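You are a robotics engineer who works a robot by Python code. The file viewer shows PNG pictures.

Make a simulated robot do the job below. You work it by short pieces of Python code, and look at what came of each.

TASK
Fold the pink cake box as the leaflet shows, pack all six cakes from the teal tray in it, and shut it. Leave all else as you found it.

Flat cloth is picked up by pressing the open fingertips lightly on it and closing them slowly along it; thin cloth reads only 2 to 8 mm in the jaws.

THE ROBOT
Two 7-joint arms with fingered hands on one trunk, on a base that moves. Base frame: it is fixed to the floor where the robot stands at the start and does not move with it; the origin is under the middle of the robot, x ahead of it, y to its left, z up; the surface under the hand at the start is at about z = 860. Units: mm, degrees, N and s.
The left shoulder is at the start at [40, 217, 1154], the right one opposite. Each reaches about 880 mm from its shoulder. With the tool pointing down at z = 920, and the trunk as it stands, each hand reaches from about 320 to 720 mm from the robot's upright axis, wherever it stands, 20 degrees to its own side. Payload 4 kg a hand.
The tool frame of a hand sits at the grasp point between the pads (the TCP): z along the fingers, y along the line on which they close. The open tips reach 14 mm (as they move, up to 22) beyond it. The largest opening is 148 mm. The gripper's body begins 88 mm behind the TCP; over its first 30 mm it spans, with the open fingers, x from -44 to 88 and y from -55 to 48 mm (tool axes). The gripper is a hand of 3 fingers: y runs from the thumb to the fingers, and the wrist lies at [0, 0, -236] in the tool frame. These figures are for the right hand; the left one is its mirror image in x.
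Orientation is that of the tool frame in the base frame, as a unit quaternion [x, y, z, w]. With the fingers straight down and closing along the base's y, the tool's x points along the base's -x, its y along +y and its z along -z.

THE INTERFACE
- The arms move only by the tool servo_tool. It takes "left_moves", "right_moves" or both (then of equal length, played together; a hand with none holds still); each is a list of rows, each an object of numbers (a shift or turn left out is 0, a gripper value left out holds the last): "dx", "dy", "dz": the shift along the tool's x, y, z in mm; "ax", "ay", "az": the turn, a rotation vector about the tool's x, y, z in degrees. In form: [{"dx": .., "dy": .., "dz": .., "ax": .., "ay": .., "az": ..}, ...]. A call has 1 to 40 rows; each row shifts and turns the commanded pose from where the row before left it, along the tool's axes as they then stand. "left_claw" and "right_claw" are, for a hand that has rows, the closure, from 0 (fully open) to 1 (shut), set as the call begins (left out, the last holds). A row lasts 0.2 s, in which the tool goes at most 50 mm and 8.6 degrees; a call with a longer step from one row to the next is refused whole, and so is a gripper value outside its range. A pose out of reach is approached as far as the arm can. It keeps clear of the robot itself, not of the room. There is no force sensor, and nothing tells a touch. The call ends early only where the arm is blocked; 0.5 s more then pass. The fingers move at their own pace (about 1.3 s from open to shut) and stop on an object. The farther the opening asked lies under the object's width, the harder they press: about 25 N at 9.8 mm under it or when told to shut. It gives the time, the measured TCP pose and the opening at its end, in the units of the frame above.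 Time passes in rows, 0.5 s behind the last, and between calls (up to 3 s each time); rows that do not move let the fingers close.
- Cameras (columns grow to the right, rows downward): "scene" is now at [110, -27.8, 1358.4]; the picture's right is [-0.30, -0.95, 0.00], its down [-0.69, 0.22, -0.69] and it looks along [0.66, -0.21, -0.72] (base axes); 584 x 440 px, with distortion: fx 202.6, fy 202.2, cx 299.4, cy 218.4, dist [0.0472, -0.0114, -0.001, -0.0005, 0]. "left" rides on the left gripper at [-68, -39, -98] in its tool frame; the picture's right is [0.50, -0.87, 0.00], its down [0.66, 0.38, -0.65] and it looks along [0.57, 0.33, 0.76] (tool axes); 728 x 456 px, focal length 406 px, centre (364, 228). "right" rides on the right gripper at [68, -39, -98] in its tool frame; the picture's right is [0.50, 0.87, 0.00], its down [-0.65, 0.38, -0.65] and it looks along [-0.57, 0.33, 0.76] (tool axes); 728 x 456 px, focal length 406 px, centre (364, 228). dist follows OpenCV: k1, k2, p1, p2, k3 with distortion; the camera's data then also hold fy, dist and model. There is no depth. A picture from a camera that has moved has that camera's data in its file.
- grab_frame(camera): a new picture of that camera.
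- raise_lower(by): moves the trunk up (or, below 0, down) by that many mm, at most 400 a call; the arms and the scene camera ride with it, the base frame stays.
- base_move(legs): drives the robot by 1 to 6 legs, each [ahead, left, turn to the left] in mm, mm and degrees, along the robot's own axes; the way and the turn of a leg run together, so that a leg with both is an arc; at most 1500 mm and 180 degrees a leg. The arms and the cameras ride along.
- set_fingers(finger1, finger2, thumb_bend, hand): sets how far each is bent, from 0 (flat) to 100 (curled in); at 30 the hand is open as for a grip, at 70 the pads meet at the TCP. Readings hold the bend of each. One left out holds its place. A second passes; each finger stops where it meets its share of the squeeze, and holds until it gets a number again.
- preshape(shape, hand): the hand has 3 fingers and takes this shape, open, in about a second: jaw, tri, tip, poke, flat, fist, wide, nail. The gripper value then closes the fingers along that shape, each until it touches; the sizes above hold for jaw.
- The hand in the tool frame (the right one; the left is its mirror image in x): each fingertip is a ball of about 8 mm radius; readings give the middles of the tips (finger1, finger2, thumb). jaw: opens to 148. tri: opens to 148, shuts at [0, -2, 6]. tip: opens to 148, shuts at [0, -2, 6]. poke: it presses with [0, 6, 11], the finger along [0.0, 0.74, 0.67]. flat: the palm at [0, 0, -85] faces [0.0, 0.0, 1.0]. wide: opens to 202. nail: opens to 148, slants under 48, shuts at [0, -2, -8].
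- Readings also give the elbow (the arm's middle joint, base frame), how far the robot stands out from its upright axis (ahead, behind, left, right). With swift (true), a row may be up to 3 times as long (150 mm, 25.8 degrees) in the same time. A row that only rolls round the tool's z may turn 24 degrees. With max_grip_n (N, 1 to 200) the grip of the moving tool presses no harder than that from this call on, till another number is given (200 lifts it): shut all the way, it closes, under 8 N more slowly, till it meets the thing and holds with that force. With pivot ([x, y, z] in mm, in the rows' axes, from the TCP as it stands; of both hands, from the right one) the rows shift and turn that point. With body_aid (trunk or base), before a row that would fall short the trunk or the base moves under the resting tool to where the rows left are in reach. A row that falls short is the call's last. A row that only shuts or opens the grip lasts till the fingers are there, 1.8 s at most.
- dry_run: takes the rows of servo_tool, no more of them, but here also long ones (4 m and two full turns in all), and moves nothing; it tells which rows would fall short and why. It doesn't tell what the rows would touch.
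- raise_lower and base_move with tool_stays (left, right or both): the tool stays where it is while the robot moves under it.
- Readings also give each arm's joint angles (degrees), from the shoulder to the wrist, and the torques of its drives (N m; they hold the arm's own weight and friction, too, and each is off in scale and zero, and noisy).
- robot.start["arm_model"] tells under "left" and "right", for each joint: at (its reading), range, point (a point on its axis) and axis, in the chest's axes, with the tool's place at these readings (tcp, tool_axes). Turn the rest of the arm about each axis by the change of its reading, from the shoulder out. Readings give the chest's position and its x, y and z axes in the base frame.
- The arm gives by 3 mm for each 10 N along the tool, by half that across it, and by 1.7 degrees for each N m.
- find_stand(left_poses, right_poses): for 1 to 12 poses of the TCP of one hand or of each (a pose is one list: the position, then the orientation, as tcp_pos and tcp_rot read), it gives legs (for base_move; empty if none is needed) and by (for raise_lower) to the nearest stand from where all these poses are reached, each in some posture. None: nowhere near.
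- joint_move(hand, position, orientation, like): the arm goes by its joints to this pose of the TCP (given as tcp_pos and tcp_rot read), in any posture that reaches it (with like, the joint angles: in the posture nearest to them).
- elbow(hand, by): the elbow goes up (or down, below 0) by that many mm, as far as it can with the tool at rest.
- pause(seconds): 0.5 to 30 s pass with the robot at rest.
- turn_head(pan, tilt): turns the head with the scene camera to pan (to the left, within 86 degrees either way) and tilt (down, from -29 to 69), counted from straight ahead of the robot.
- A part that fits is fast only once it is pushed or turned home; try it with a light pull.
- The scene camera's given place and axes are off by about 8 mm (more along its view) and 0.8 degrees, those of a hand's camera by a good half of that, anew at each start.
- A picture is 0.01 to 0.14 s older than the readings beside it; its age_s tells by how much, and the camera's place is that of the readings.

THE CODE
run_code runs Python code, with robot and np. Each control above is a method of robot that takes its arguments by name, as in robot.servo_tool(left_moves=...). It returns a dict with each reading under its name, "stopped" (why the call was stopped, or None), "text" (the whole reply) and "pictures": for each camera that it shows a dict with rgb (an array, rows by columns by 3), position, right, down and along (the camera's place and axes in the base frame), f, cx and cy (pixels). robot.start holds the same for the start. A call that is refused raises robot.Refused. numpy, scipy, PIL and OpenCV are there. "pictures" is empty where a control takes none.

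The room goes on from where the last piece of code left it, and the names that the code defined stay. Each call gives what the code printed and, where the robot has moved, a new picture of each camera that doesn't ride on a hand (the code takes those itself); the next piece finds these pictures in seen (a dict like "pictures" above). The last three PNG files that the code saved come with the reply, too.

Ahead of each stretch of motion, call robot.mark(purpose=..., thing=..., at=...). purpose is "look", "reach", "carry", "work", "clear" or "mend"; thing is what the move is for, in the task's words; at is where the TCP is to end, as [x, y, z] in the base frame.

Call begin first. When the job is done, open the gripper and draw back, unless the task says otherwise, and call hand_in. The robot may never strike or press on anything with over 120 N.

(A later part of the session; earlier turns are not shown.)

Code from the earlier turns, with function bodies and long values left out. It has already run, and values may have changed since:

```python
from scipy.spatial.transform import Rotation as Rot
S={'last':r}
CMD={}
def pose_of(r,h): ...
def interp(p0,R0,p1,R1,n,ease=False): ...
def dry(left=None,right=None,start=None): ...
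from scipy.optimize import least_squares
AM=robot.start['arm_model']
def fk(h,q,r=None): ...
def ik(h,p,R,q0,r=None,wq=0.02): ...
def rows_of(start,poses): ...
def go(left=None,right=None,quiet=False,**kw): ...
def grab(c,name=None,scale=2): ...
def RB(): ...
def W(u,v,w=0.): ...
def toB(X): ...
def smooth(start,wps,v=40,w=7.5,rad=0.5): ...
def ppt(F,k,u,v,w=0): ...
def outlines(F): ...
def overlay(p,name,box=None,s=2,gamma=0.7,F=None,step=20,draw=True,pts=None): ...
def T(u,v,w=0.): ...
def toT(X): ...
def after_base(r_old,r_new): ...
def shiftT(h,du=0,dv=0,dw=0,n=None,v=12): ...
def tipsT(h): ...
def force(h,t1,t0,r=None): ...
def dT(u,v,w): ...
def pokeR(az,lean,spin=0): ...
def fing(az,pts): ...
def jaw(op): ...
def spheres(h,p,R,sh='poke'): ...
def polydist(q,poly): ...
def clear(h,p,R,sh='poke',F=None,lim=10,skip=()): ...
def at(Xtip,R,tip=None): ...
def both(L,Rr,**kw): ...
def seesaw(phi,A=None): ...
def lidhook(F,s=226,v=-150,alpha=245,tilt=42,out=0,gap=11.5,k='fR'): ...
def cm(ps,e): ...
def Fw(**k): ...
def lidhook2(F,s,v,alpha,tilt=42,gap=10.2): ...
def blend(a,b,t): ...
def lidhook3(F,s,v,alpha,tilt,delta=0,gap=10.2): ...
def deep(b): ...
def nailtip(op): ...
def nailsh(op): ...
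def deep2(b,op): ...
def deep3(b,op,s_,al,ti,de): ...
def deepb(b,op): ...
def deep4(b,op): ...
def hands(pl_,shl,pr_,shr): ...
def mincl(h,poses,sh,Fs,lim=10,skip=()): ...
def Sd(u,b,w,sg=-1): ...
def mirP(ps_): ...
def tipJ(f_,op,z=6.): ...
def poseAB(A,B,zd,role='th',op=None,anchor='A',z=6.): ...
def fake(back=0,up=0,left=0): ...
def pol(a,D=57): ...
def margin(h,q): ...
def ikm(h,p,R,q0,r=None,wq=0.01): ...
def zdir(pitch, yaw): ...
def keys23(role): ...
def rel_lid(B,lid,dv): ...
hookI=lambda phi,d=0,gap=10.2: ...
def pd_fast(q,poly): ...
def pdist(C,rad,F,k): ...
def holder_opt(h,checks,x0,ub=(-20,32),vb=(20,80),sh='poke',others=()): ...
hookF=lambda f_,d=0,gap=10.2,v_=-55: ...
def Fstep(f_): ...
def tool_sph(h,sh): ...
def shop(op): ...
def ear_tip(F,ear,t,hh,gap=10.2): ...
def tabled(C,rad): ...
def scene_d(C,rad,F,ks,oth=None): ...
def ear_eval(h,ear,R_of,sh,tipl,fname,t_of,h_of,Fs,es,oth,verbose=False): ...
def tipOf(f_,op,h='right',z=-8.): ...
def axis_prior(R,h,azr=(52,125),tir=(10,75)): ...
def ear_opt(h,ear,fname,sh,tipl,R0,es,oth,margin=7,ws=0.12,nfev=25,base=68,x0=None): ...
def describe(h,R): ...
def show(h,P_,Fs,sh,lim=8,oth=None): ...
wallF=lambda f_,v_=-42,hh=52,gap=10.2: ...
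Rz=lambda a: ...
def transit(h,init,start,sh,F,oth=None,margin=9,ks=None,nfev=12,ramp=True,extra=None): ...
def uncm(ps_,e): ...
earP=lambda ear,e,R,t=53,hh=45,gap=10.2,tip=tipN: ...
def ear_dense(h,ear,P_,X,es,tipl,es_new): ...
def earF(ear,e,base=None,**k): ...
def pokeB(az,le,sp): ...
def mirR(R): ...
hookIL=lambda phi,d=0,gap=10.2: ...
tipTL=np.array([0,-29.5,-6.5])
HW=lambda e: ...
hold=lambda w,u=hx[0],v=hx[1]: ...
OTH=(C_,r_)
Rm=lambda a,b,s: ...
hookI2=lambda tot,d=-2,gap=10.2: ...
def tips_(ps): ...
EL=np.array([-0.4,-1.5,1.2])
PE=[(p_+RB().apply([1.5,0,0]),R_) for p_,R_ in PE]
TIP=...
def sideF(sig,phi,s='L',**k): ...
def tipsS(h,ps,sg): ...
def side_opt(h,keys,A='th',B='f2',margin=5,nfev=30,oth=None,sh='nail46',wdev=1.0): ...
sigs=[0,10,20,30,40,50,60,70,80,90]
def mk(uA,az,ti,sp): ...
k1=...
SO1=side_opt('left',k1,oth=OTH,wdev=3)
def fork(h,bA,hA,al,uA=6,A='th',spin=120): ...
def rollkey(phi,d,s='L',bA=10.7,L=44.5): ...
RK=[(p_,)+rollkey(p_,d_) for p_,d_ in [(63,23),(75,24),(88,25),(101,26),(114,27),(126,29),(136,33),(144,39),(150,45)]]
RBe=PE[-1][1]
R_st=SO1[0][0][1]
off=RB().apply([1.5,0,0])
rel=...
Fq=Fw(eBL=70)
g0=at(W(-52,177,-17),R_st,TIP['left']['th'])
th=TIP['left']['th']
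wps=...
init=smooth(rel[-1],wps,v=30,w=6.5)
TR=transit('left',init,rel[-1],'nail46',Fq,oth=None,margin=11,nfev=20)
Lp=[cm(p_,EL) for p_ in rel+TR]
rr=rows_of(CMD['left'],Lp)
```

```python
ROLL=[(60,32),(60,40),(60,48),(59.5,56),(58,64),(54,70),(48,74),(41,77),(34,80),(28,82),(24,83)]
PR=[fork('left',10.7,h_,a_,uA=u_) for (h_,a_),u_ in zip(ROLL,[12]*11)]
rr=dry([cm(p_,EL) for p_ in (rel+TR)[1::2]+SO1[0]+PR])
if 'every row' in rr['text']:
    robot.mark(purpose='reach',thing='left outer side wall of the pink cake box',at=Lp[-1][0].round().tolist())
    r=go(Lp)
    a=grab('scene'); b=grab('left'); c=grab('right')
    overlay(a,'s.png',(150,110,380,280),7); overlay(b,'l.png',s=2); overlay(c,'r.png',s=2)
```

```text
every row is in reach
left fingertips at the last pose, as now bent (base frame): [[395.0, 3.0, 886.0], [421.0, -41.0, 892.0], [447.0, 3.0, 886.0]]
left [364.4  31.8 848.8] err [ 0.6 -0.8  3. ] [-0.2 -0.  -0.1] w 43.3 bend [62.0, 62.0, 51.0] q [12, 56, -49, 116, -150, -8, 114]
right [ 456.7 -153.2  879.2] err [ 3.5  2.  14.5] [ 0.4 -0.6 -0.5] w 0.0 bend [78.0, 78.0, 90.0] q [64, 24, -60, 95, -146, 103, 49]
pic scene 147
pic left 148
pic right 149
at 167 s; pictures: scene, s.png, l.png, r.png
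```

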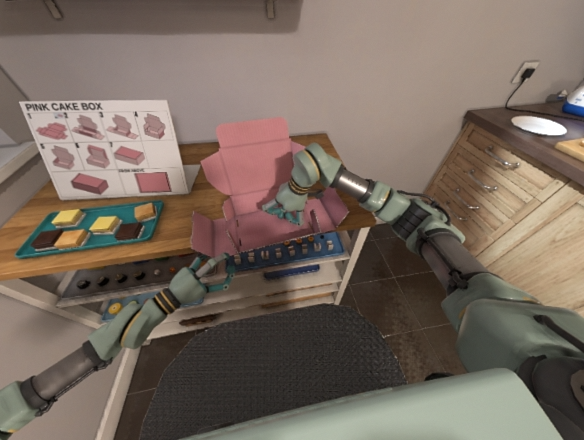

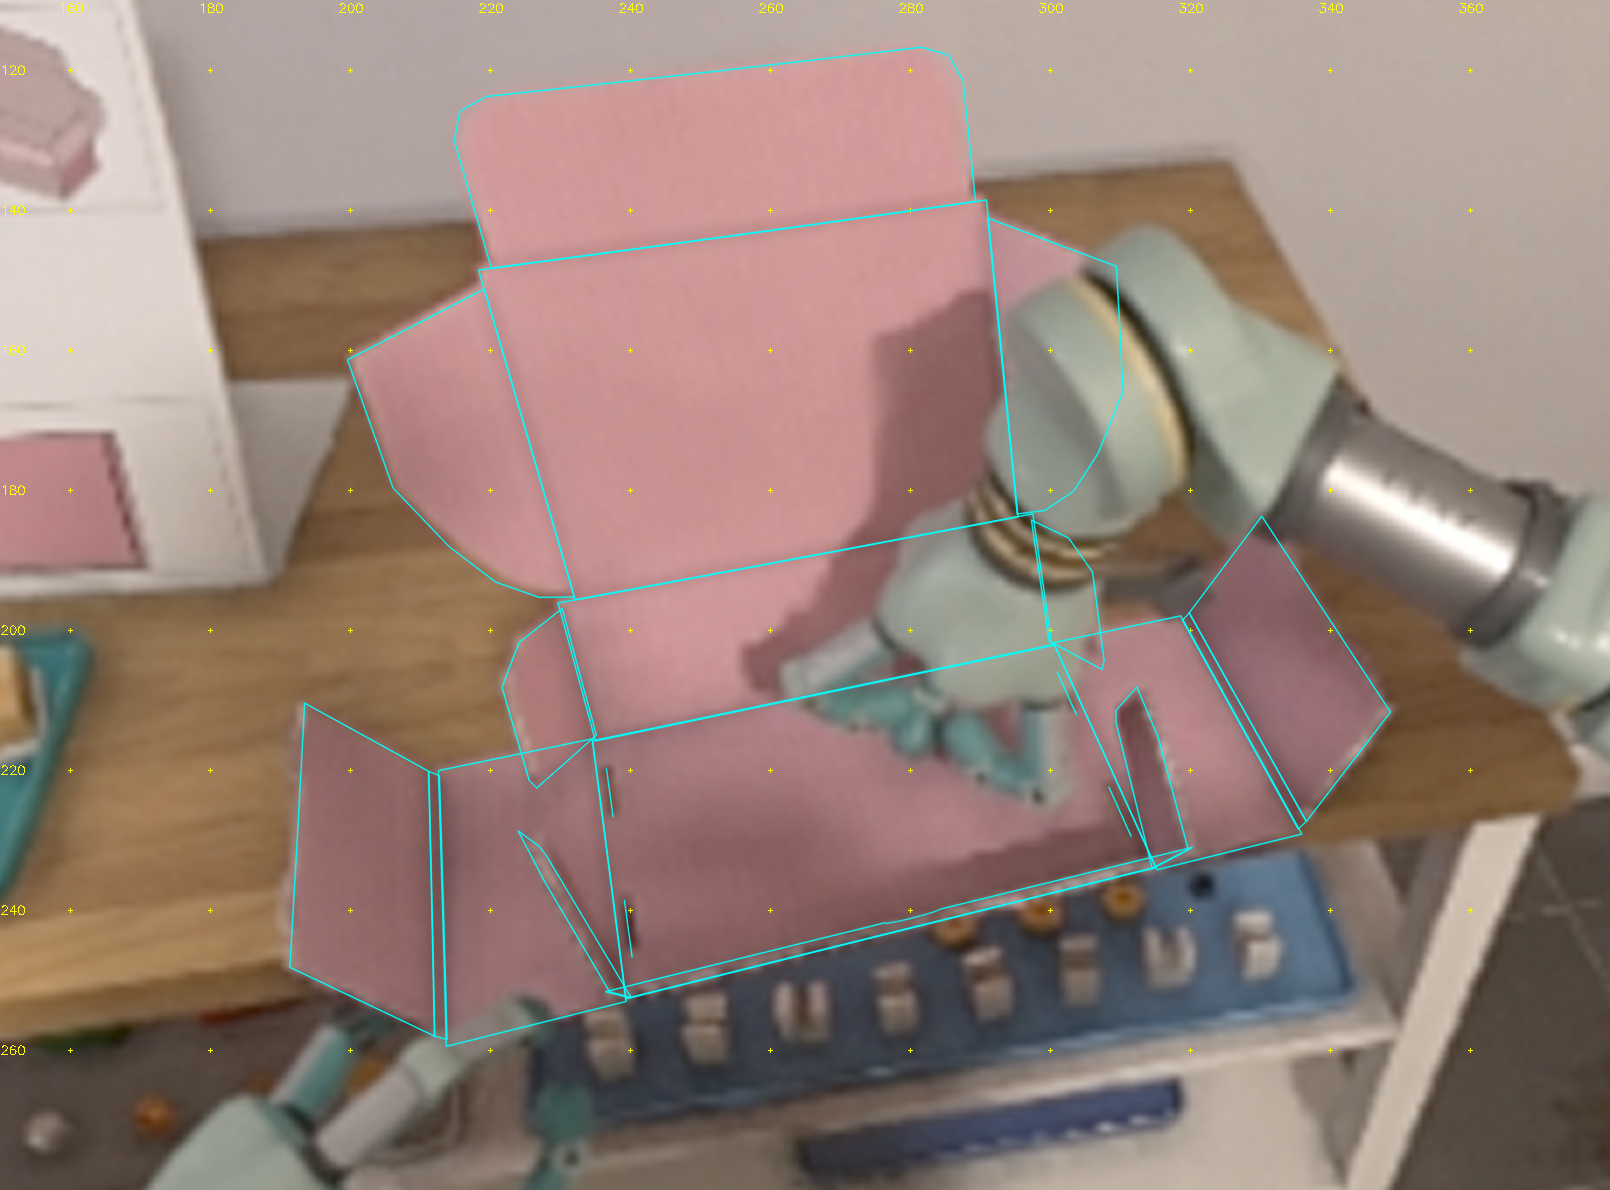

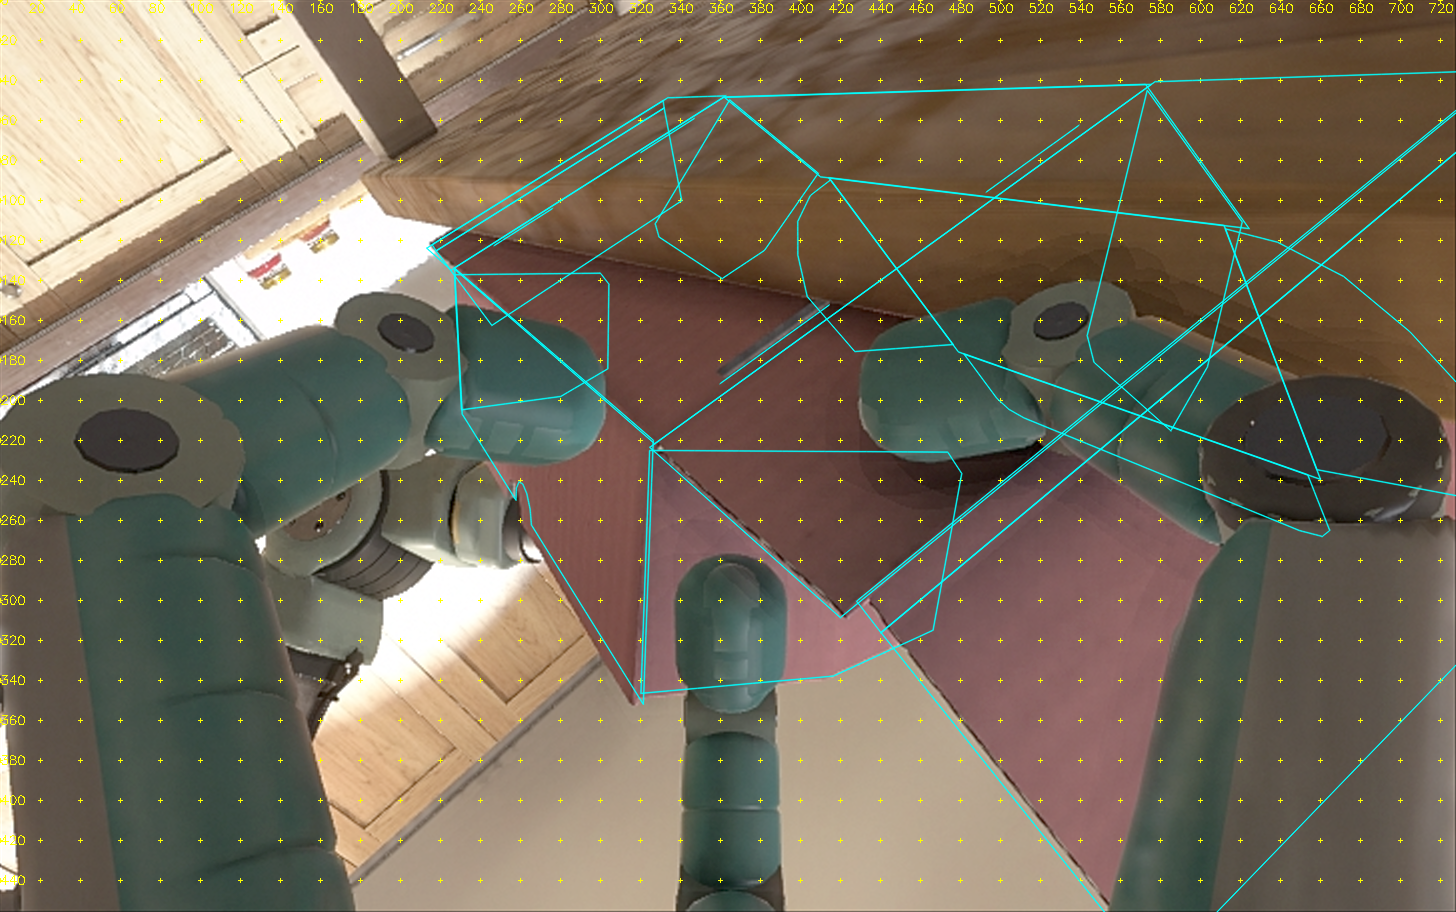

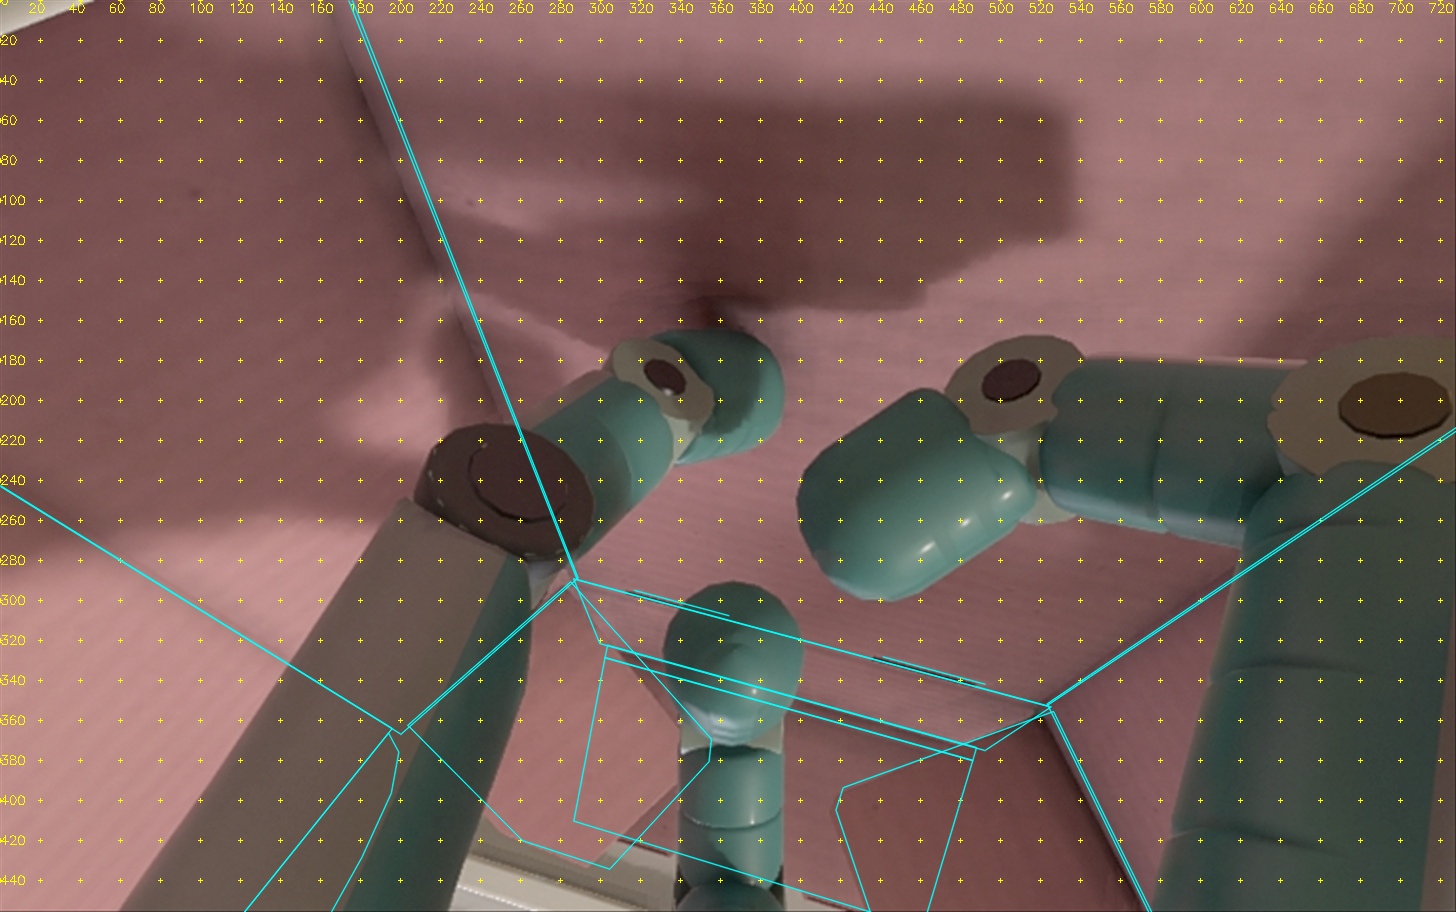

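```python
from scipy.interpolate import PchipInterpolator as Pc
def side_dense(h,X,sigs,new,A='th'):
    s='L' if h=='left' else 'R'; sg=1 if h=='left' else -1; f=Pc(sigs,X,axis=0); out=[]
    for g in new:
        x=f(g); out.append(at(ppt(sideF(g,61,s),'o'+s,x[0],sg*(116+x[1]),-10.7),pokeB(*x[2:]),TIP[h][A]))
    return out
X=SO1[1].copy(); X[-1,0]=12; X[-2,0]=-5; X[-3,0]=-23; X[:,1]=np.minimum(X[:,1],60)
new=[0,4,10,17,24,31,38,45,51,57,62,67,72,77,81,85,88,90]
PU=side_dense('left',X,sigs,new)
print(mincl('left',PU,'nail46',[sideF(g,61) for g in new],lim=6))
EL=np.array([0,-1.2,1.8])
Lp=[cm(p_,EL) for p_ in PU]
rr=rows_of(CMD['left'],Lp); print([round(np.linalg.norm([a['dx'],a['dy'],a['dz']])) for a in rr],max(np.linalg.norm([a['ax'],a['ay'],a['az']]) for a in rr))
robot.mark(purpose='work',thing='left outer side wall of the pink cake box',at=Lp[-1][0].round().tolist())
r=go(Lp)
a=grab('scene'); b=grab('left'); c=grab('right'); Fx=sideF(90,61)
overlay(a,'s.png',(150,110,380,280),7,F=Fx); overlay(b,'l.png',s=2,F=Fx); overlay(c,'r.png',s=2,F=Fx)
```

```text
{'oL:th0': 0.5, 'oL:th1': 4.1, 'sL:th0': 1.3, 'sL:th1': 4.0, 'iL:th0': 5.9, 'iL:f20': 0.8, 'oL:f10': 0.6, 'sL:f10': 5.0}
[6, 5, 7, 8, 8, 8, 8, 8, 7, 9, 9, 10, 11, 11, 9, 9, 7, 4] 4.954021735388474
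left [408.4  -2.8 930.8] err [-14.    7.8   2.6] [-8.1 -1.8 -1.1] w 43.7 bend [62.0, 62.0, 51.0] q [108, 43, -146, 102, -137, -40, 173]
right [ 456.2 -154.7  879.5] err [ 3.   0.5 14.8] [ 0.4 -0.6 -0.5] w 0.0 bend [78.0, 78.0, 92.0] q [64, 24, -60, 95, -146, 103, 49]
pic scene 150
pic left 151
pic right 152
at 171 s; pictures: scene, s.png, l.png, r.png
```

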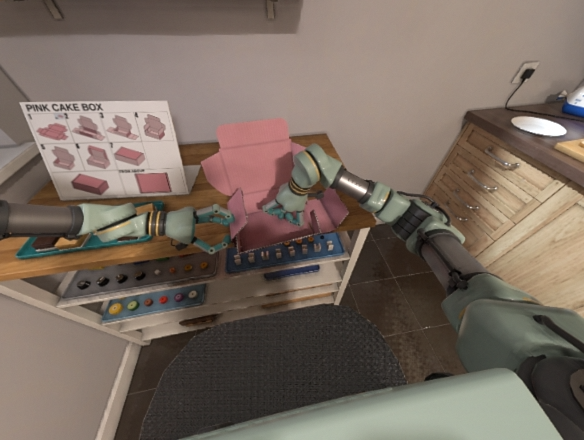

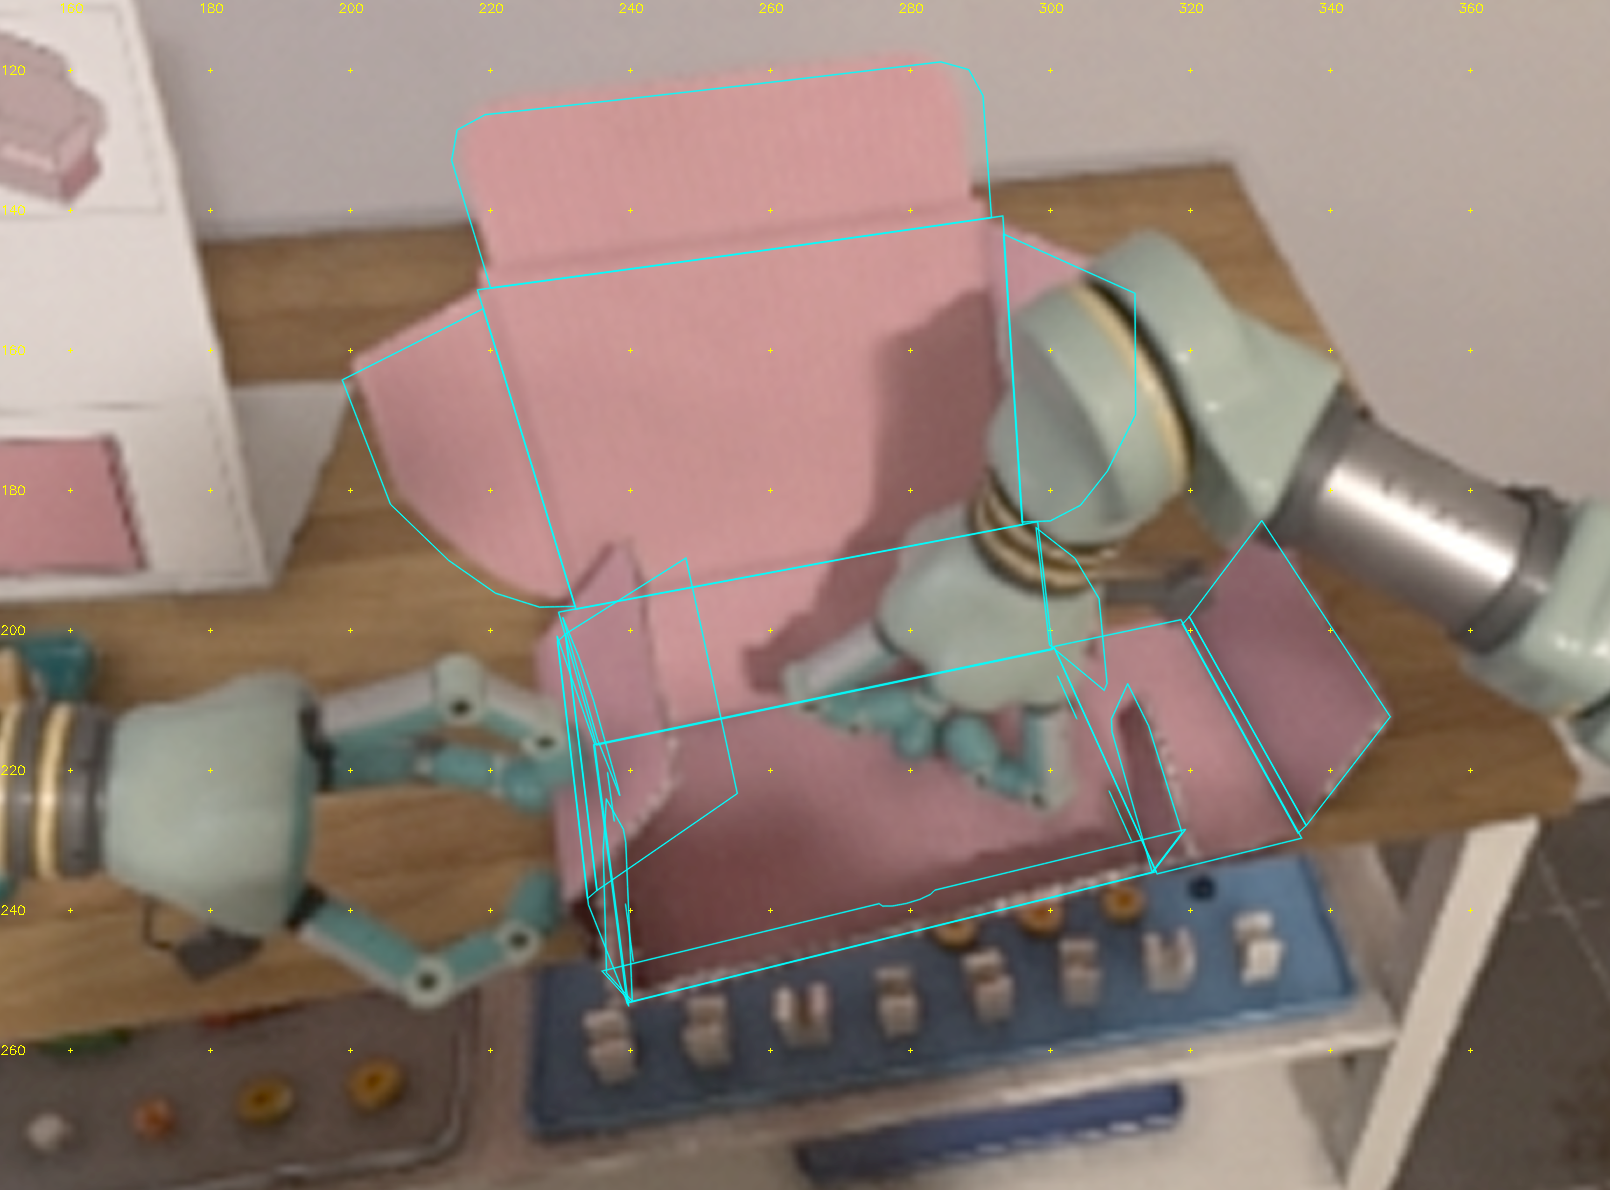

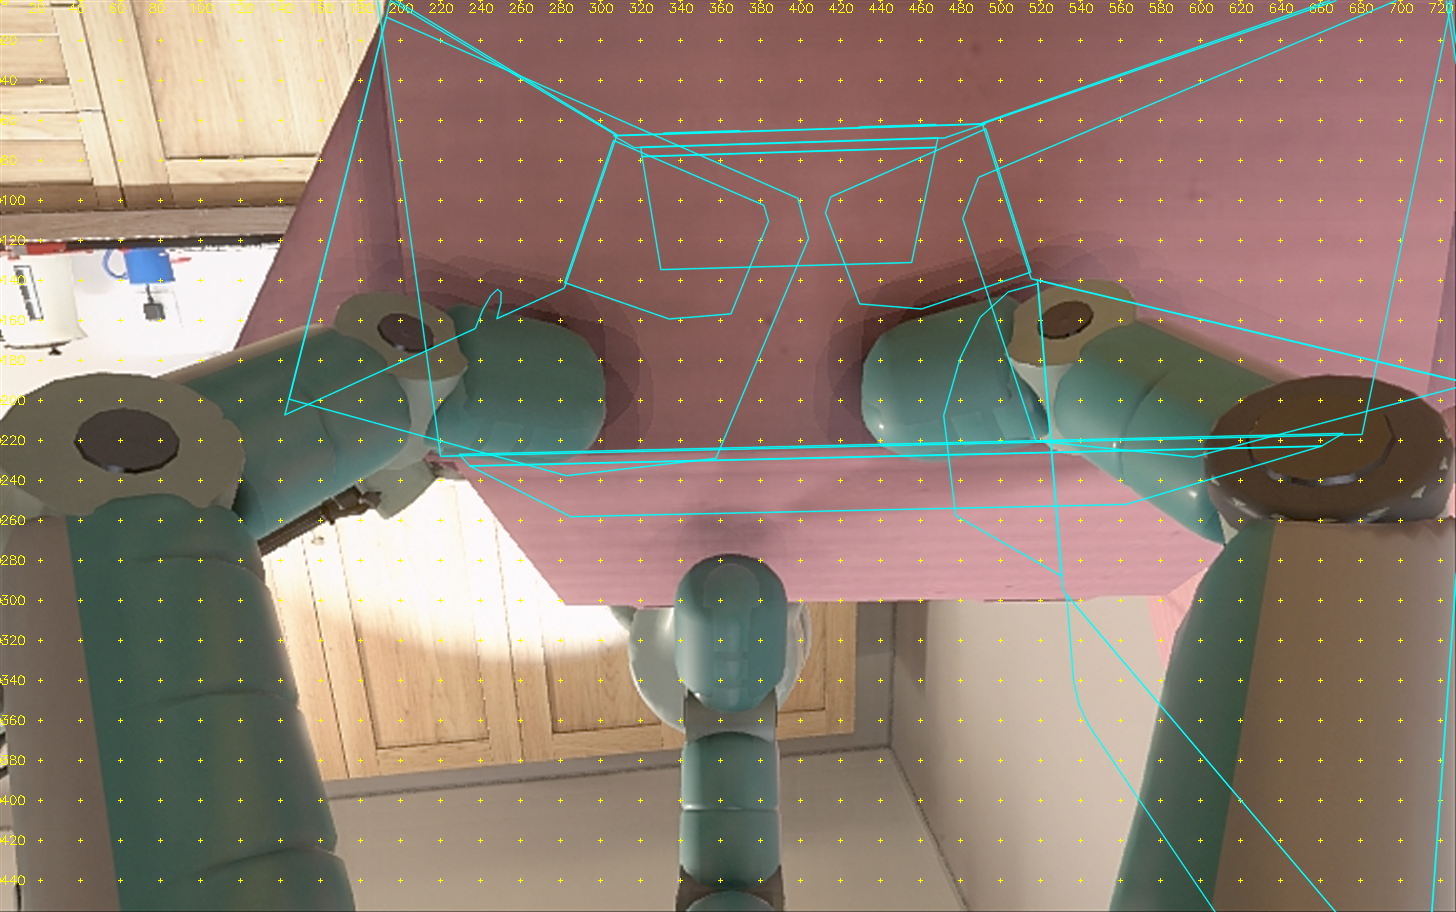

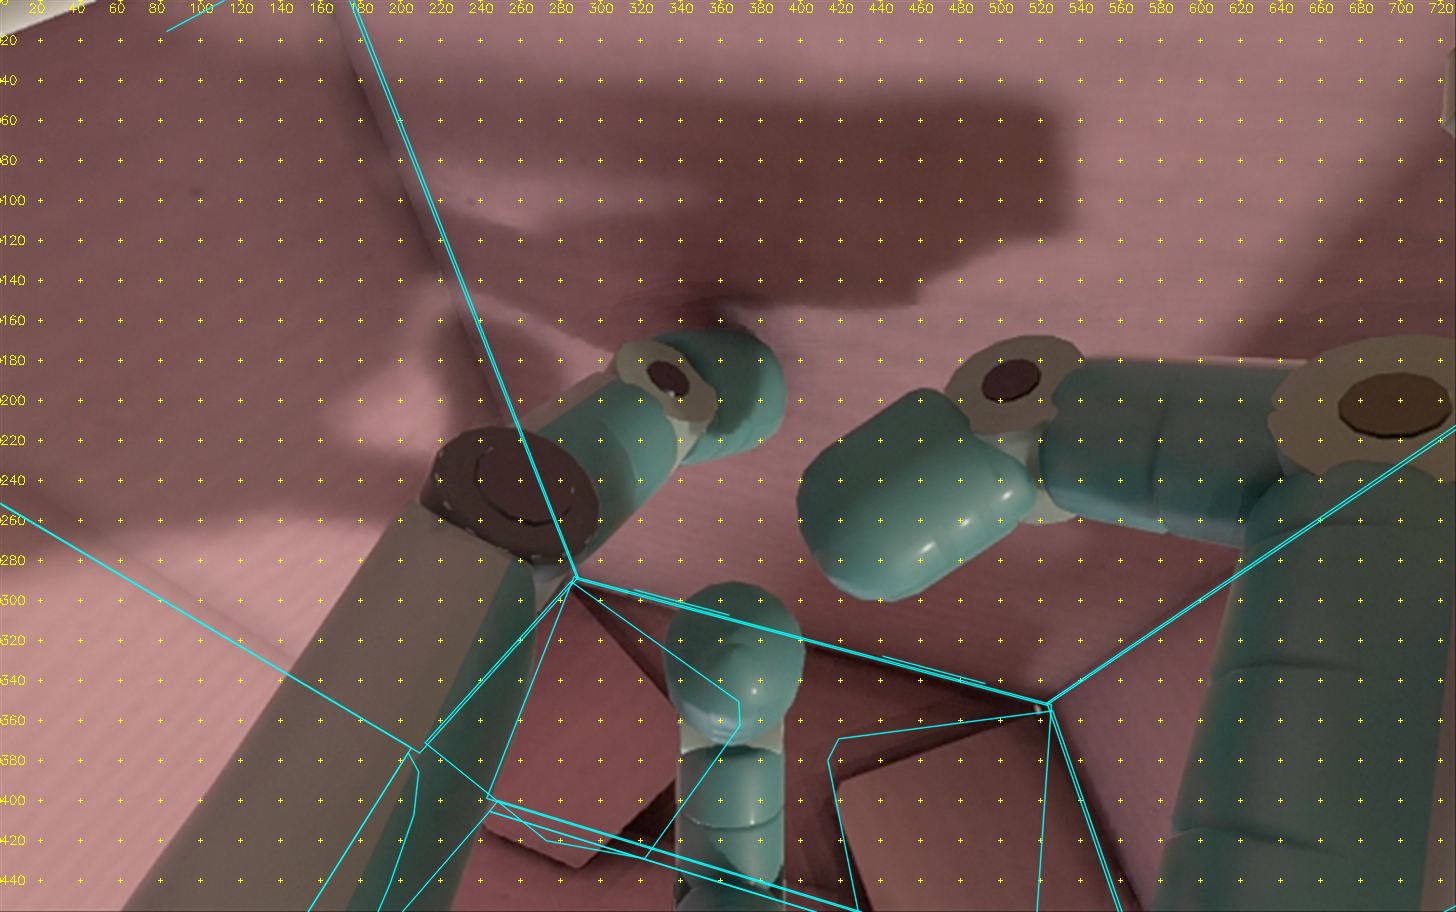

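```python
print(r['text'])
q0=np.array(r['left_joint angles']); cur=pose_of(r,'left'); print(describe('left',cur[1]),tipsS('left',cur,1))
print(AM['left']['range'])
PR=[fork('left',10.7,h_,a_,uA=12) for (h_,a_) in ROLL]
for back,left_,up in [(0,0,0),(0,0,100),(0,0,180),(0,0,-100),(-100,100,0),(-100,200,0),(-100,200,150),(0,200,150),(100,0,150),(0,-150,100),(0,300,0)]:
    rf=fake(back,up,left_); q=q0.copy(); out=[]
    q,e=ikm('left',*cur,q,rf)
    for i in (0,3,5,7,10):
        q,e=ikm('left',*PR[i],q,rf); out.append((q.round().astype(int).tolist(),round(e)))
    print((back,left_,up),out[0],out[2],out[4])
```

```text
t: 170.6
left_tcp_pos: [408.4, -2.8, 930.8]
left_tcp_rot: [0.716, -0.433, 0.28, 0.47]
left_width: 43.7
left_shape: nail
left_bend: [62.0, 62.0, 51.0]
left_fingertips: [[-25.5, 14.2, -6.6], [26.5, 14.2, -8.4], [0.2, -30.0, -7.9]]
left_joint angles: [108.2, 42.7, -145.8, 101.6, -136.8, -40.0, 173.0]
left_joint torques: [12.37, -3.34, 5.79, 0.37, 0.43, -0.13, -0.03]
left_elbow: [271.8, 361.5, 1217.0]
left hand out of reach, approached as far as the arm can: row 16 (row 16: joint 3, 7 at its end (1 is at the shoulder); short by 4.0 mm and 2.0 degrees)
right_tcp_pos: [456.2, -154.7, 879.5]
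right_tcp_rot: [-0.506, 0.838, 0.072, 0.192]
right_width: 0.0
right_shape: poke
right_bend: [78.0, 78.0, 92.0]
right_fingertips: [[15.6, 10.2, -32.1], [-15.3, 9.4, -32.2], [0.4, 1.6, 6.2]]
right_joint angles: [63.8, 23.7, -59.8, 94.7, -146.5, 103.1, 48.6]
right_joint torques: [7.92, 1.41, -2.55, -0.52, 0.48, 1.7, 0.02]
right_elbow: [212.1, -427.3, 1015.3]
left joints allow a turn about the tool's z of: [360.0, 0.0]
trunk travel left (down, up): [-322.0, 183.0]
robot x, y, heading: [-99.3, -43.5, -7.2]
stands out: [596.0, 276.0, 535.0, 415.0]
chest position: [-93.7, -42.9, 1153.7]
chest axes: [[0.9919, -0.1271, -0.0022], [0.1271, 0.9919, -0.001], [0.0023, 0.0007, 1.0]]
head pan, tilt: [-9.9, 48.1]
(-90, 66, 118) {'th': [-1, 17, 59], 'f1': [-53, 18, 57], 'f2': [-29, 0, 99]}
[[-66.0, 170.0], [-23.0, 147.0], [-147.0, 147.0], [2.0, 144.0], [-164.0, 164.0], [-164.0, 164.0], [-172.0, 172.0]]
(0, 0, 0) ([111, 39, -147, 103, -137, -30, 172], 17) ([108, 31, -122, 100, -82, 56, 78], 0) ([106, 23, -123, 96, -92, 66, 83], 0)
(0, 0, 100) ([98, 34, -147, 91, -136, -36, 170], 0) ([96, 30, -123, 96, -90, 48, 82], 0) ([93, 22, -123, 91, -100, 60, 86], 0)
(0, 0, 180) ([84, 32, -141, 80, -137, -39, 168], 0) ([86, 27, -124, 89, -93, 42, 81], 0) ([83, 20, -123, 82, -104, 56, 86], 0)
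(0, 0, -100) ([124, 41, -147, 112, -133, -25, 172], 42) ([119, 31, -120, 98, -74, 66, 71], 0) ([118, 23, -123, 95, -82, 74, 75], 0)
(-100, 100, 0) ([102, 39, -127, 124, -128, 3, 148], 0) ([113, 19, -123, 118, -96, 45, 117], 0) ([110, 11, -123, 111, -97, 58, 114], 0)
(-100, 200, 0) ([88, 28, -108, 120, -135, 22, 147], 0) ([106, 6, -113, 107, -99, 54, 121], 0) ([104, -2, -115, 98, -98, 67, 113], 0)
(-100, 200, 150) ([83, 17, -132, 105, -45, -17, 71], 0) ([93, 0, -128, 99, 87, -38, -27], 0) ([83, -4, -119, 88, 100, -64, -30], 0)
(0, 200, 150) ([85, 12, -134, 82, -123, -18, 155], 0) ([88, 0, -123, 75, -89, 45, 95], 0) ([82, -7, -118, 61, -99, 65, 87], 0)
(100, 0, 150) ([87, 24, -147, 64, -126, -49, 172], 27) ([95, 20, -147, 85, -152, -1, 172], 86) ([81, 11, -118, 51, -90, 67, 55], 0)
(0, -150, 100) ([95, 50, -147, 84, -144, -51, 172], 29) ([96, 48, -122, 93, -85, 55, 56], 0) ([93, 41, -123, 92, -101, 63, 68], 0)
(0, 300, 0) ([105, 0, -134, 87, -108, -14, 162], 0) ([102, -12, -116, 65, -76, 59, 88], 0) ([93, -21, -108, 47, -97, 85, 78], 0)
at 171 s; pictures: none, as the robot has not moved
```

```python
rr=robot.dry_run(left_moves=[dict(dx=0.)]); print(rr['text'])
ft=np.array(r['left_fingertips'])
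print('measured',(cur[0]+cur[1].apply(ft)).round(1))
print('row16',(Lp[15][0]+Lp[15][1].apply(ft)).round(1))
p_,R_,J=fk('left',q0,r); print(p_.round(1),cur[0],np.round(J))
fa=J[5]-J[3]; fa/=np.linalg.norm(fa); print('forearm az,pitch',np.degrees(np.arctan2(fa[1],fa[0])),np.degrees(np.arcsin(-fa[2])))
```

```text
every row is in reach
left fingertips at the last pose, as now bent (base frame): [[383.0, 10.0, 918.0], [407.0, -8.0, 960.0], [436.0, 9.0, 919.0]]
measured [[384.    9.8 918.9]
 [408.3  -7.2 961.7]
 [435.1   9.8 921.2]]
row16 [[389.    9.  916.9]
 [413.9  -9.6 958.7]
 [440.1   9.1 918.6]]
[ 4.05e+02 -6.00e-01  9.33e+02] [408.4  -2.8 930.8] [[ -40.   99. 1154.]
 [ -32.  169. 1154.]
 [  54.  233. 1179.]
 [ 270.  367. 1218.]
 [ 331.  328. 1159.]
 [ 406.  215. 1027.]
 [ 406.  165. 1005.]]
forearm az,pitch -48.0509835178619 43.083915225637135
at 171 s; pictures: scene
```

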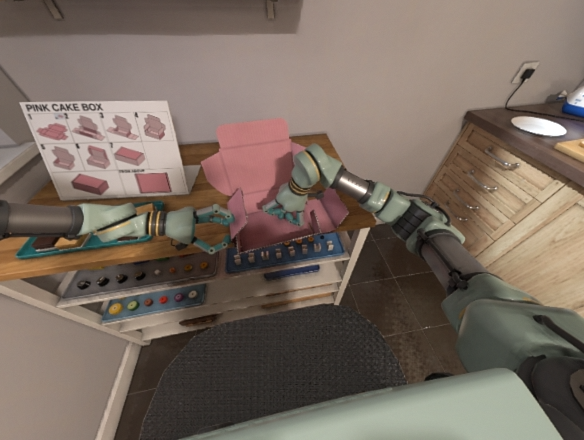

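```python
import re
def drytips(h,rows):
    t=robot.dry_run(**{h+'_moves':rows})['text']; m=re.search(h+r' fingertips at the last pose[^\[]*(\[\[.*\]\])',t); return np.array(eval(m.group(1)))
def sync(h):
    ft=np.array(S['last'][h+'_fingertips']); rng=np.random.default_rng(1); A=[];B=[]
    for d in [(0,0,0),(250,0,0),(-250,0,0),(0,250,0),(0,-250,0),(0,0,-250),(0,0,150)]:
        tp=drytips(h,[dict(dx=float(d[0]),dy=float(d[1]),dz=float(d[2]))]); A+=list(ft+d); B+=list(tp)
    A=np.array(A);B=np.array(B); R_,e=Rot.align_vectors(B-B.mean(0),A-A.mean(0)); p_=B.mean(0)-R_.apply(A.mean(0))
    print('sync',h,'rms',round(e/np.sqrt(len(A)),2),'moved',(p_-CMD[h][0]).round(1),np.degrees((R_*CMD[h][1].inv()).as_rotvec()).round(1)); CMD[h]=(p_,R_)
sync('left'); print(cur[0]-CMD['left'][0],np.degrees((cur[1]*CMD['left'][1].inv()).as_rotvec()))
def track(h,start,poses,q,sub=3,pr=True):
    q=np.array(q,float); prev=start; out=[]
    for ps in poses:
        for p_,R_ in interp(*prev,*ps,sub): q,e=ik(h,p_,R_,q,wq=0.05)
        prev=ps; out.append((q.copy(),e))
        if pr: print(describe(h,ps[1]),q.round().astype(int).tolist(),round(e,1),fk(h,q)[2][3].round())
    return out
f1=TIP['left']['f1']
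def viaf1(az,ti,sp,u=-50,b=14,hh=59): return at(W(u,116+b,hh),pokeB(az,ti,sp),f1)
SW=[viaf1(*a) for a in [(-84,64,118,-52,16),(-77,62,118,-51,15),(-70,59,119),(-62,56,119),(-55,53,120),(-48,50,120),(-42,46,120),(-38,41,120),(-40,36,120),(-50,33,120),(-62,32,120),(-74,32,120),(-84,32,120)]]
_=track('left',cur,SW,q0)
for ps in SW: print(tipsS('left',ps,1),clear('left',*ps,'nail46',F=sideF(86,61,F=57,B=60),lim=7))
```

```text
sync left rms 1.17 moved [-14.5   7.3   0.8] [-8.  -1.9 -1.2]
[0.54695364 0.49897267 1.87015257] [-0.11624031  0.14573139  0.12838619]
(-84, 64, 118) [109, 44, -145, 106, -135, -29, 168] 0.0 [ 264.  374. 1222.]
(-77, 62, 118) [108, 48, -140, 112, -133, -15, 161] 0.0 [ 253.  392. 1212.]
(-70, 59, 119) [103, 52, -130, 117, -135, 2, 157] 0.0 [ 242.  409. 1192.]
(-62, 56, 119) [96, 55, -118, 123, -145, 21, 161] 0.0 [ 234.  421. 1165.]
(-55, 53, 120) [94, 55, -113, 127, -153, 35, 167] 0.0 [ 236.  418. 1157.]
(-48, 50, 120) [94, 53, -111, 130, -158, 47, 171] 0.0 [ 245.  409. 1158.]
(-42, 46, 120) [94, 50, -109, 131, -158, 58, 172] 0.0 [ 255.  397. 1161.]
(-38, 41, 120) [96, 47, -109, 130, -153, 65, 172] 0.0 [ 266.  381. 1172.]
(-40, 36, 120) [99, 45, -110, 127, -143, 64, 165] 0.0 [ 272.  372. 1185.]
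(-50, 33, 120) [101, 45, -111, 122, -129, 56, 149] 0.0 [ 272.  370. 1194.]
(-62, 32, 120) [101, 45, -112, 117, -114, 51, 129] 0.0 [ 272.  369. 1198.]
(-74, 32, 120) [100, 44, -111, 112, -100, 50, 105] 0.0 [ 275.  365. 1194.]
(-84, 32, 120) [99, 43, -109, 107, -91, 53, 86] 0.0 [ 279.  359. 1188.]
{'th': [-1, 20, 61], 'f1': [-52, 16, 59], 'f2': [-26, -1, 100]} {'oL:th0': 6.4, 'oL:f10': 1.8, 'sL:f10': 5.6}
{'th': [-1, 26, 61], 'f1': [-51, 15, 59], 'f2': [-22, -1, 100]} {'oL:f10': 0.8, 'sL:f10': 4.9}
{'th': [-1, 31, 60], 'f1': [-50, 14, 59], 'f2': [-18, 1, 98]} {'oL:f10': -0.3, 'oL:f11': 6.4, 'sL:f10': 4.2}
{'th': [-4, 38, 60], 'f1': [-50, 14, 59], 'f2': [-16, 3, 97]} {'oL:f10': -0.3, 'oL:f11': 3.7, 'sL:f10': 4.2}
{'th': [-8, 43, 59], 'f1': [-50, 14, 59], 'f2': [-13, 7, 95]} {'oL:f10': -0.4, 'oL:f11': 0.9, 'sL:f10': 4.2, 'sL:f11': 6.6}
{'th': [-12, 48, 59], 'f1': [-50, 14, 59], 'f2': [-11, 10, 93]} {'oL:f10': -1.6, 'oL:f11': -1.6, 'sL:f10': 4.1, 'sL:f11': 4.2}
{'th': [-15, 52, 59], 'f1': [-50, 14, 59], 'f2': [-9, 12, 91]} {'eFL:f10': 5.8, 'eFL:f11': 5.8, 'oL:f10': -3.9, 'oL:f11': -3.9, 'sL:f10': 2.8, 'sL:f11': 1.2, 'iL:f11': 6.5}
{'th': [-18, 54, 59], 'f1': [-50, 14, 59], 'f2': [-7, 14, 89]} {'eFL:f10': 4.4, 'eFL:f11': 4.4, 'oL:f10': -5.4, 'oL:f11': -5.4, 'sL:f10': 1.2, 'sL:f11': -1.5, 'iL:f10': 6.4, 'iL:f11': 3.8}
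{'th': [-17, 53, 59], 'f1': [-50, 14, 59], 'f2': [-5, 10, 85]} {'eFL:f10': 5.1, 'eFL:f11': 5.1, 'oL:f10': -4.8, 'oL:f11': -4.8, 'sL:f10': 0.4, 'sL:f11': -2.2, 'sL:f20': 5.7, 'iL:f10': 5.8, 'iL:f11': 3.0, 'iL:f20': 5.6}
{'th': [-10, 47, 59], 'f1': [-50, 14, 59], 'f2': [-6, 2, 84]} {'oL:f10': -1.3, 'oL:f11': -1.3, 'oL:f20': 5.5, 'sL:f10': 1.9, 'sL:f11': 1.2, 'sL:f20': 0.8, 'iL:f11': 6.2, 'iL:f20': -0.8}
{'th': [-4, 38, 59], 'f1': [-50, 14, 59], 'f2': [-9, -8, 83]} {'oL:f10': -0.4, 'oL:f11': 3.0, 'sL:f10': 4.2, 'sL:f11': 5.1, 'sL:f20': 3.8, 'iL:f20': -6.3, 'iL:f21': 3.0}
{'th': [0, 28, 59], 'f1': [-50, 14, 59], 'f2': [-14, -16, 83]} {'oL:f10': -0.3, 'sL:f10': 4.2, 'iL:f20': -8.5, 'iL:f21': -1.8}
{'th': [1, 19, 59], 'f1': [-50, 14, 59], 'f2': [-20, -21, 83]} {'oL:th0': 5.2, 'oL:f10': -0.3, 'sL:f10': 4.3, 'iL:f20': -9.3, 'iL:f21': -5.1}
at 171 s; pictures: scene
```

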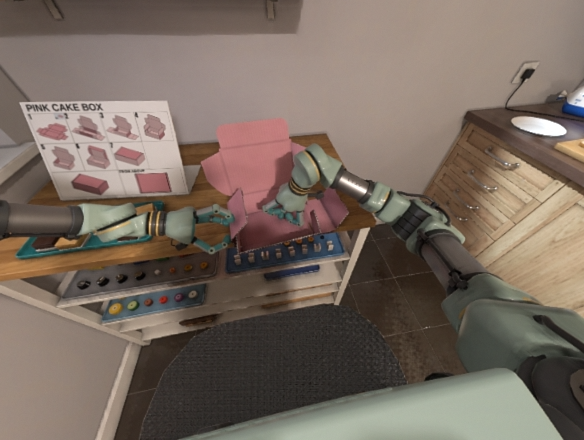

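```python
SWK=[(-85,64.5,118,-52,16.5),(-78.5,62,119,-51,15),(-72,59,119,-50,13.5),(-67,55,120,-49,12.5),(-65,50,120,-48,12),(-69,45,120,-47,11.2),(-76,41,120,-45,10.7)]
SW=[viaf1(*a) for a in SWK]
RL=[viaf1(-83,37,120,-43,10.7,59),viaf1(-88,32,120,-41,10.7,59)]+[viaf1(-90,90-a_,120,-40,10.7,h_) for h_,a_ in ROLL[4:]]
_=track('left',cur,SW+RL,q0)
for ps in SW[3:]+RL[:2]: print(tipsS('left',ps,1),clear('left',*ps,'nail46',F=sideF(90,61),lim=5))
EL=np.array([0.2,-0.5,1.8])
rr=dry([cm(p_,EL) for p_ in SW+RL])
if 'every row' in rr['text']:
    Lp=[cm(p_,EL) for p_ in SW]
    print([round(np.linalg.norm([a['ax'],a['ay'],a['az']]),1) for a in rows_of(CMD['left'],Lp)])
    robot.mark(purpose='work',thing='left outer side wall of the pink cake box (upright, top finger onto the inner wall)',at=Lp[-1][0].round().tolist())
    r=go(Lp); print([l for l in r['text'].split('\n') if 'reach' in l or 'short' in l])
    a=grab('scene'); b=grab('left'); c=grab('right'); Fx=sideF(90,63)
    overlay(a,'s.png',(150,110,380,280),7,F=Fx); overlay(b,'l.png',s=2,F=Fx); overlay(c,'r.png',s=2,F=Fx)
```

```text
(-85, 64, 118) [109, 44, -145, 105, -135, -31, 169] 0.0 [ 265.  372. 1221.]
(-78, 62, 119) [109, 47, -142, 111, -133, -18, 164] 0.0 [ 256.  386. 1218.]
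(-72, 59, 119) [106, 50, -134, 116, -134, -3, 158] 0.0 [ 247.  401. 1204.]
(-67, 55, 120) [104, 51, -129, 119, -136, 10, 159] 0.0 [ 245.  405. 1198.]
(-65, 50, 120) [109, 48, -132, 120, -134, 15, 159] 0.0 [ 253.  390. 1218.]
(-69, 45, 120) [119, 37, -146, 117, -123, 4, 160] 0.0 [ 267.  341. 1278.]
(-76, 41, 120) [110, 43, -129, 111, -79, 25, 98] 0.0 [ 269.  363. 1232.]
(-83, 37, 120) [107, 41, -124, 106, -73, 36, 81] 0.0 [ 277.  352. 1225.]
(-88, 32, 120) [108, 38, -124, 103, -72, 43, 74] 0.0 [ 287.  332. 1233.]
(-90, 26, 120) [110, 33, -126, 101, -73, 47, 74] 0.0 [ 294.  308. 1248.]
(-90, 20, 120) [112, 29, -129, 100, -75, 50, 77] 0.0 [ 299.  283. 1262.]
(-90, 16, 120) [113, 26, -131, 99, -76, 52, 78] 0.0 [ 303.  265. 1268.]
(-90, 13, 120) [113, 23, -132, 98, -77, 53, 80] 0.0 [ 306.  251. 1270.]
(-90, 10, 120) [113, 21, -133, 97, -78, 54, 81] 0.0 [ 309.  236. 1271.]
(-90, 8, 120) [113, 19, -134, 96, -79, 55, 81] 0.0 [ 311.  225. 1271.]
(-90, 7, 120) [112, 18, -135, 96, -79, 55, 82] 0.0 [ 312.  220. 1270.]
{'th': [-1, 32, 59], 'f1': [-49, 12, 59], 'f2': [-15, -1, 96]} {'oL:f10': 2.4}
{'th': [-1, 34, 59], 'f1': [-48, 12, 59], 'f2': [-12, -3, 93]} {'oL:f10': 1.9}
{'th': [1, 29, 59], 'f1': [-47, 11, 59], 'f2': [-11, -9, 91]} {'oL:f10': 1.1, 'iL:f20': 3.4}
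{'th': [5, 23, 59], 'f1': [-45, 11, 59], 'f2': [-12, -16, 89]} {'oL:f10': 0.6, 'iL:f20': -1.9}
{'th': [8, 17, 59], 'f1': [-43, 11, 59], 'f2': [-13, -22, 86]} {'oL:f10': 0.6, 'iL:f20': -6.9, 'iL:f21': 4.7}
{'th': [11, 12, 59], 'f1': [-41, 11, 59], 'f2': [-14, -27, 83]} {'oL:th0': 2.5, 'oL:f10': 0.7, 'iL:f20': -9.2, 'iL:f21': -2.0}
every row is in reach
left fingertips at the last pose, as now bent (base frame): [[396.0, 3.0, 884.0], [422.0, -42.0, 890.0], [449.0, 3.0, 884.0]]
[np.float64(5.6), np.float64(7.4), np.float64(7.2), np.float64(6.9), np.float64(5.4), np.float64(6.4), np.float64(8.1)]
left [421.1  -5.2 924.6] err [1.1 1.1 1.6] [-0.3  0.   0.1] w 46.7 bend [62.0, 63.0, 51.0] q [109, 45, -126, 112, -82, 27, 98]
right [ 455.4 -154.3  876.7] err [ 2.2  0.9 12. ] [ 0.4 -0.6 -0.5] w 0.0 bend [78.0, 78.0, 89.0] q [64, 24, -60, 95, -146, 103, 49]
[]
pic scene 153
pic left 154
pic right 155
at 173 s; pictures: scene, s.png, l.png, r.png
```

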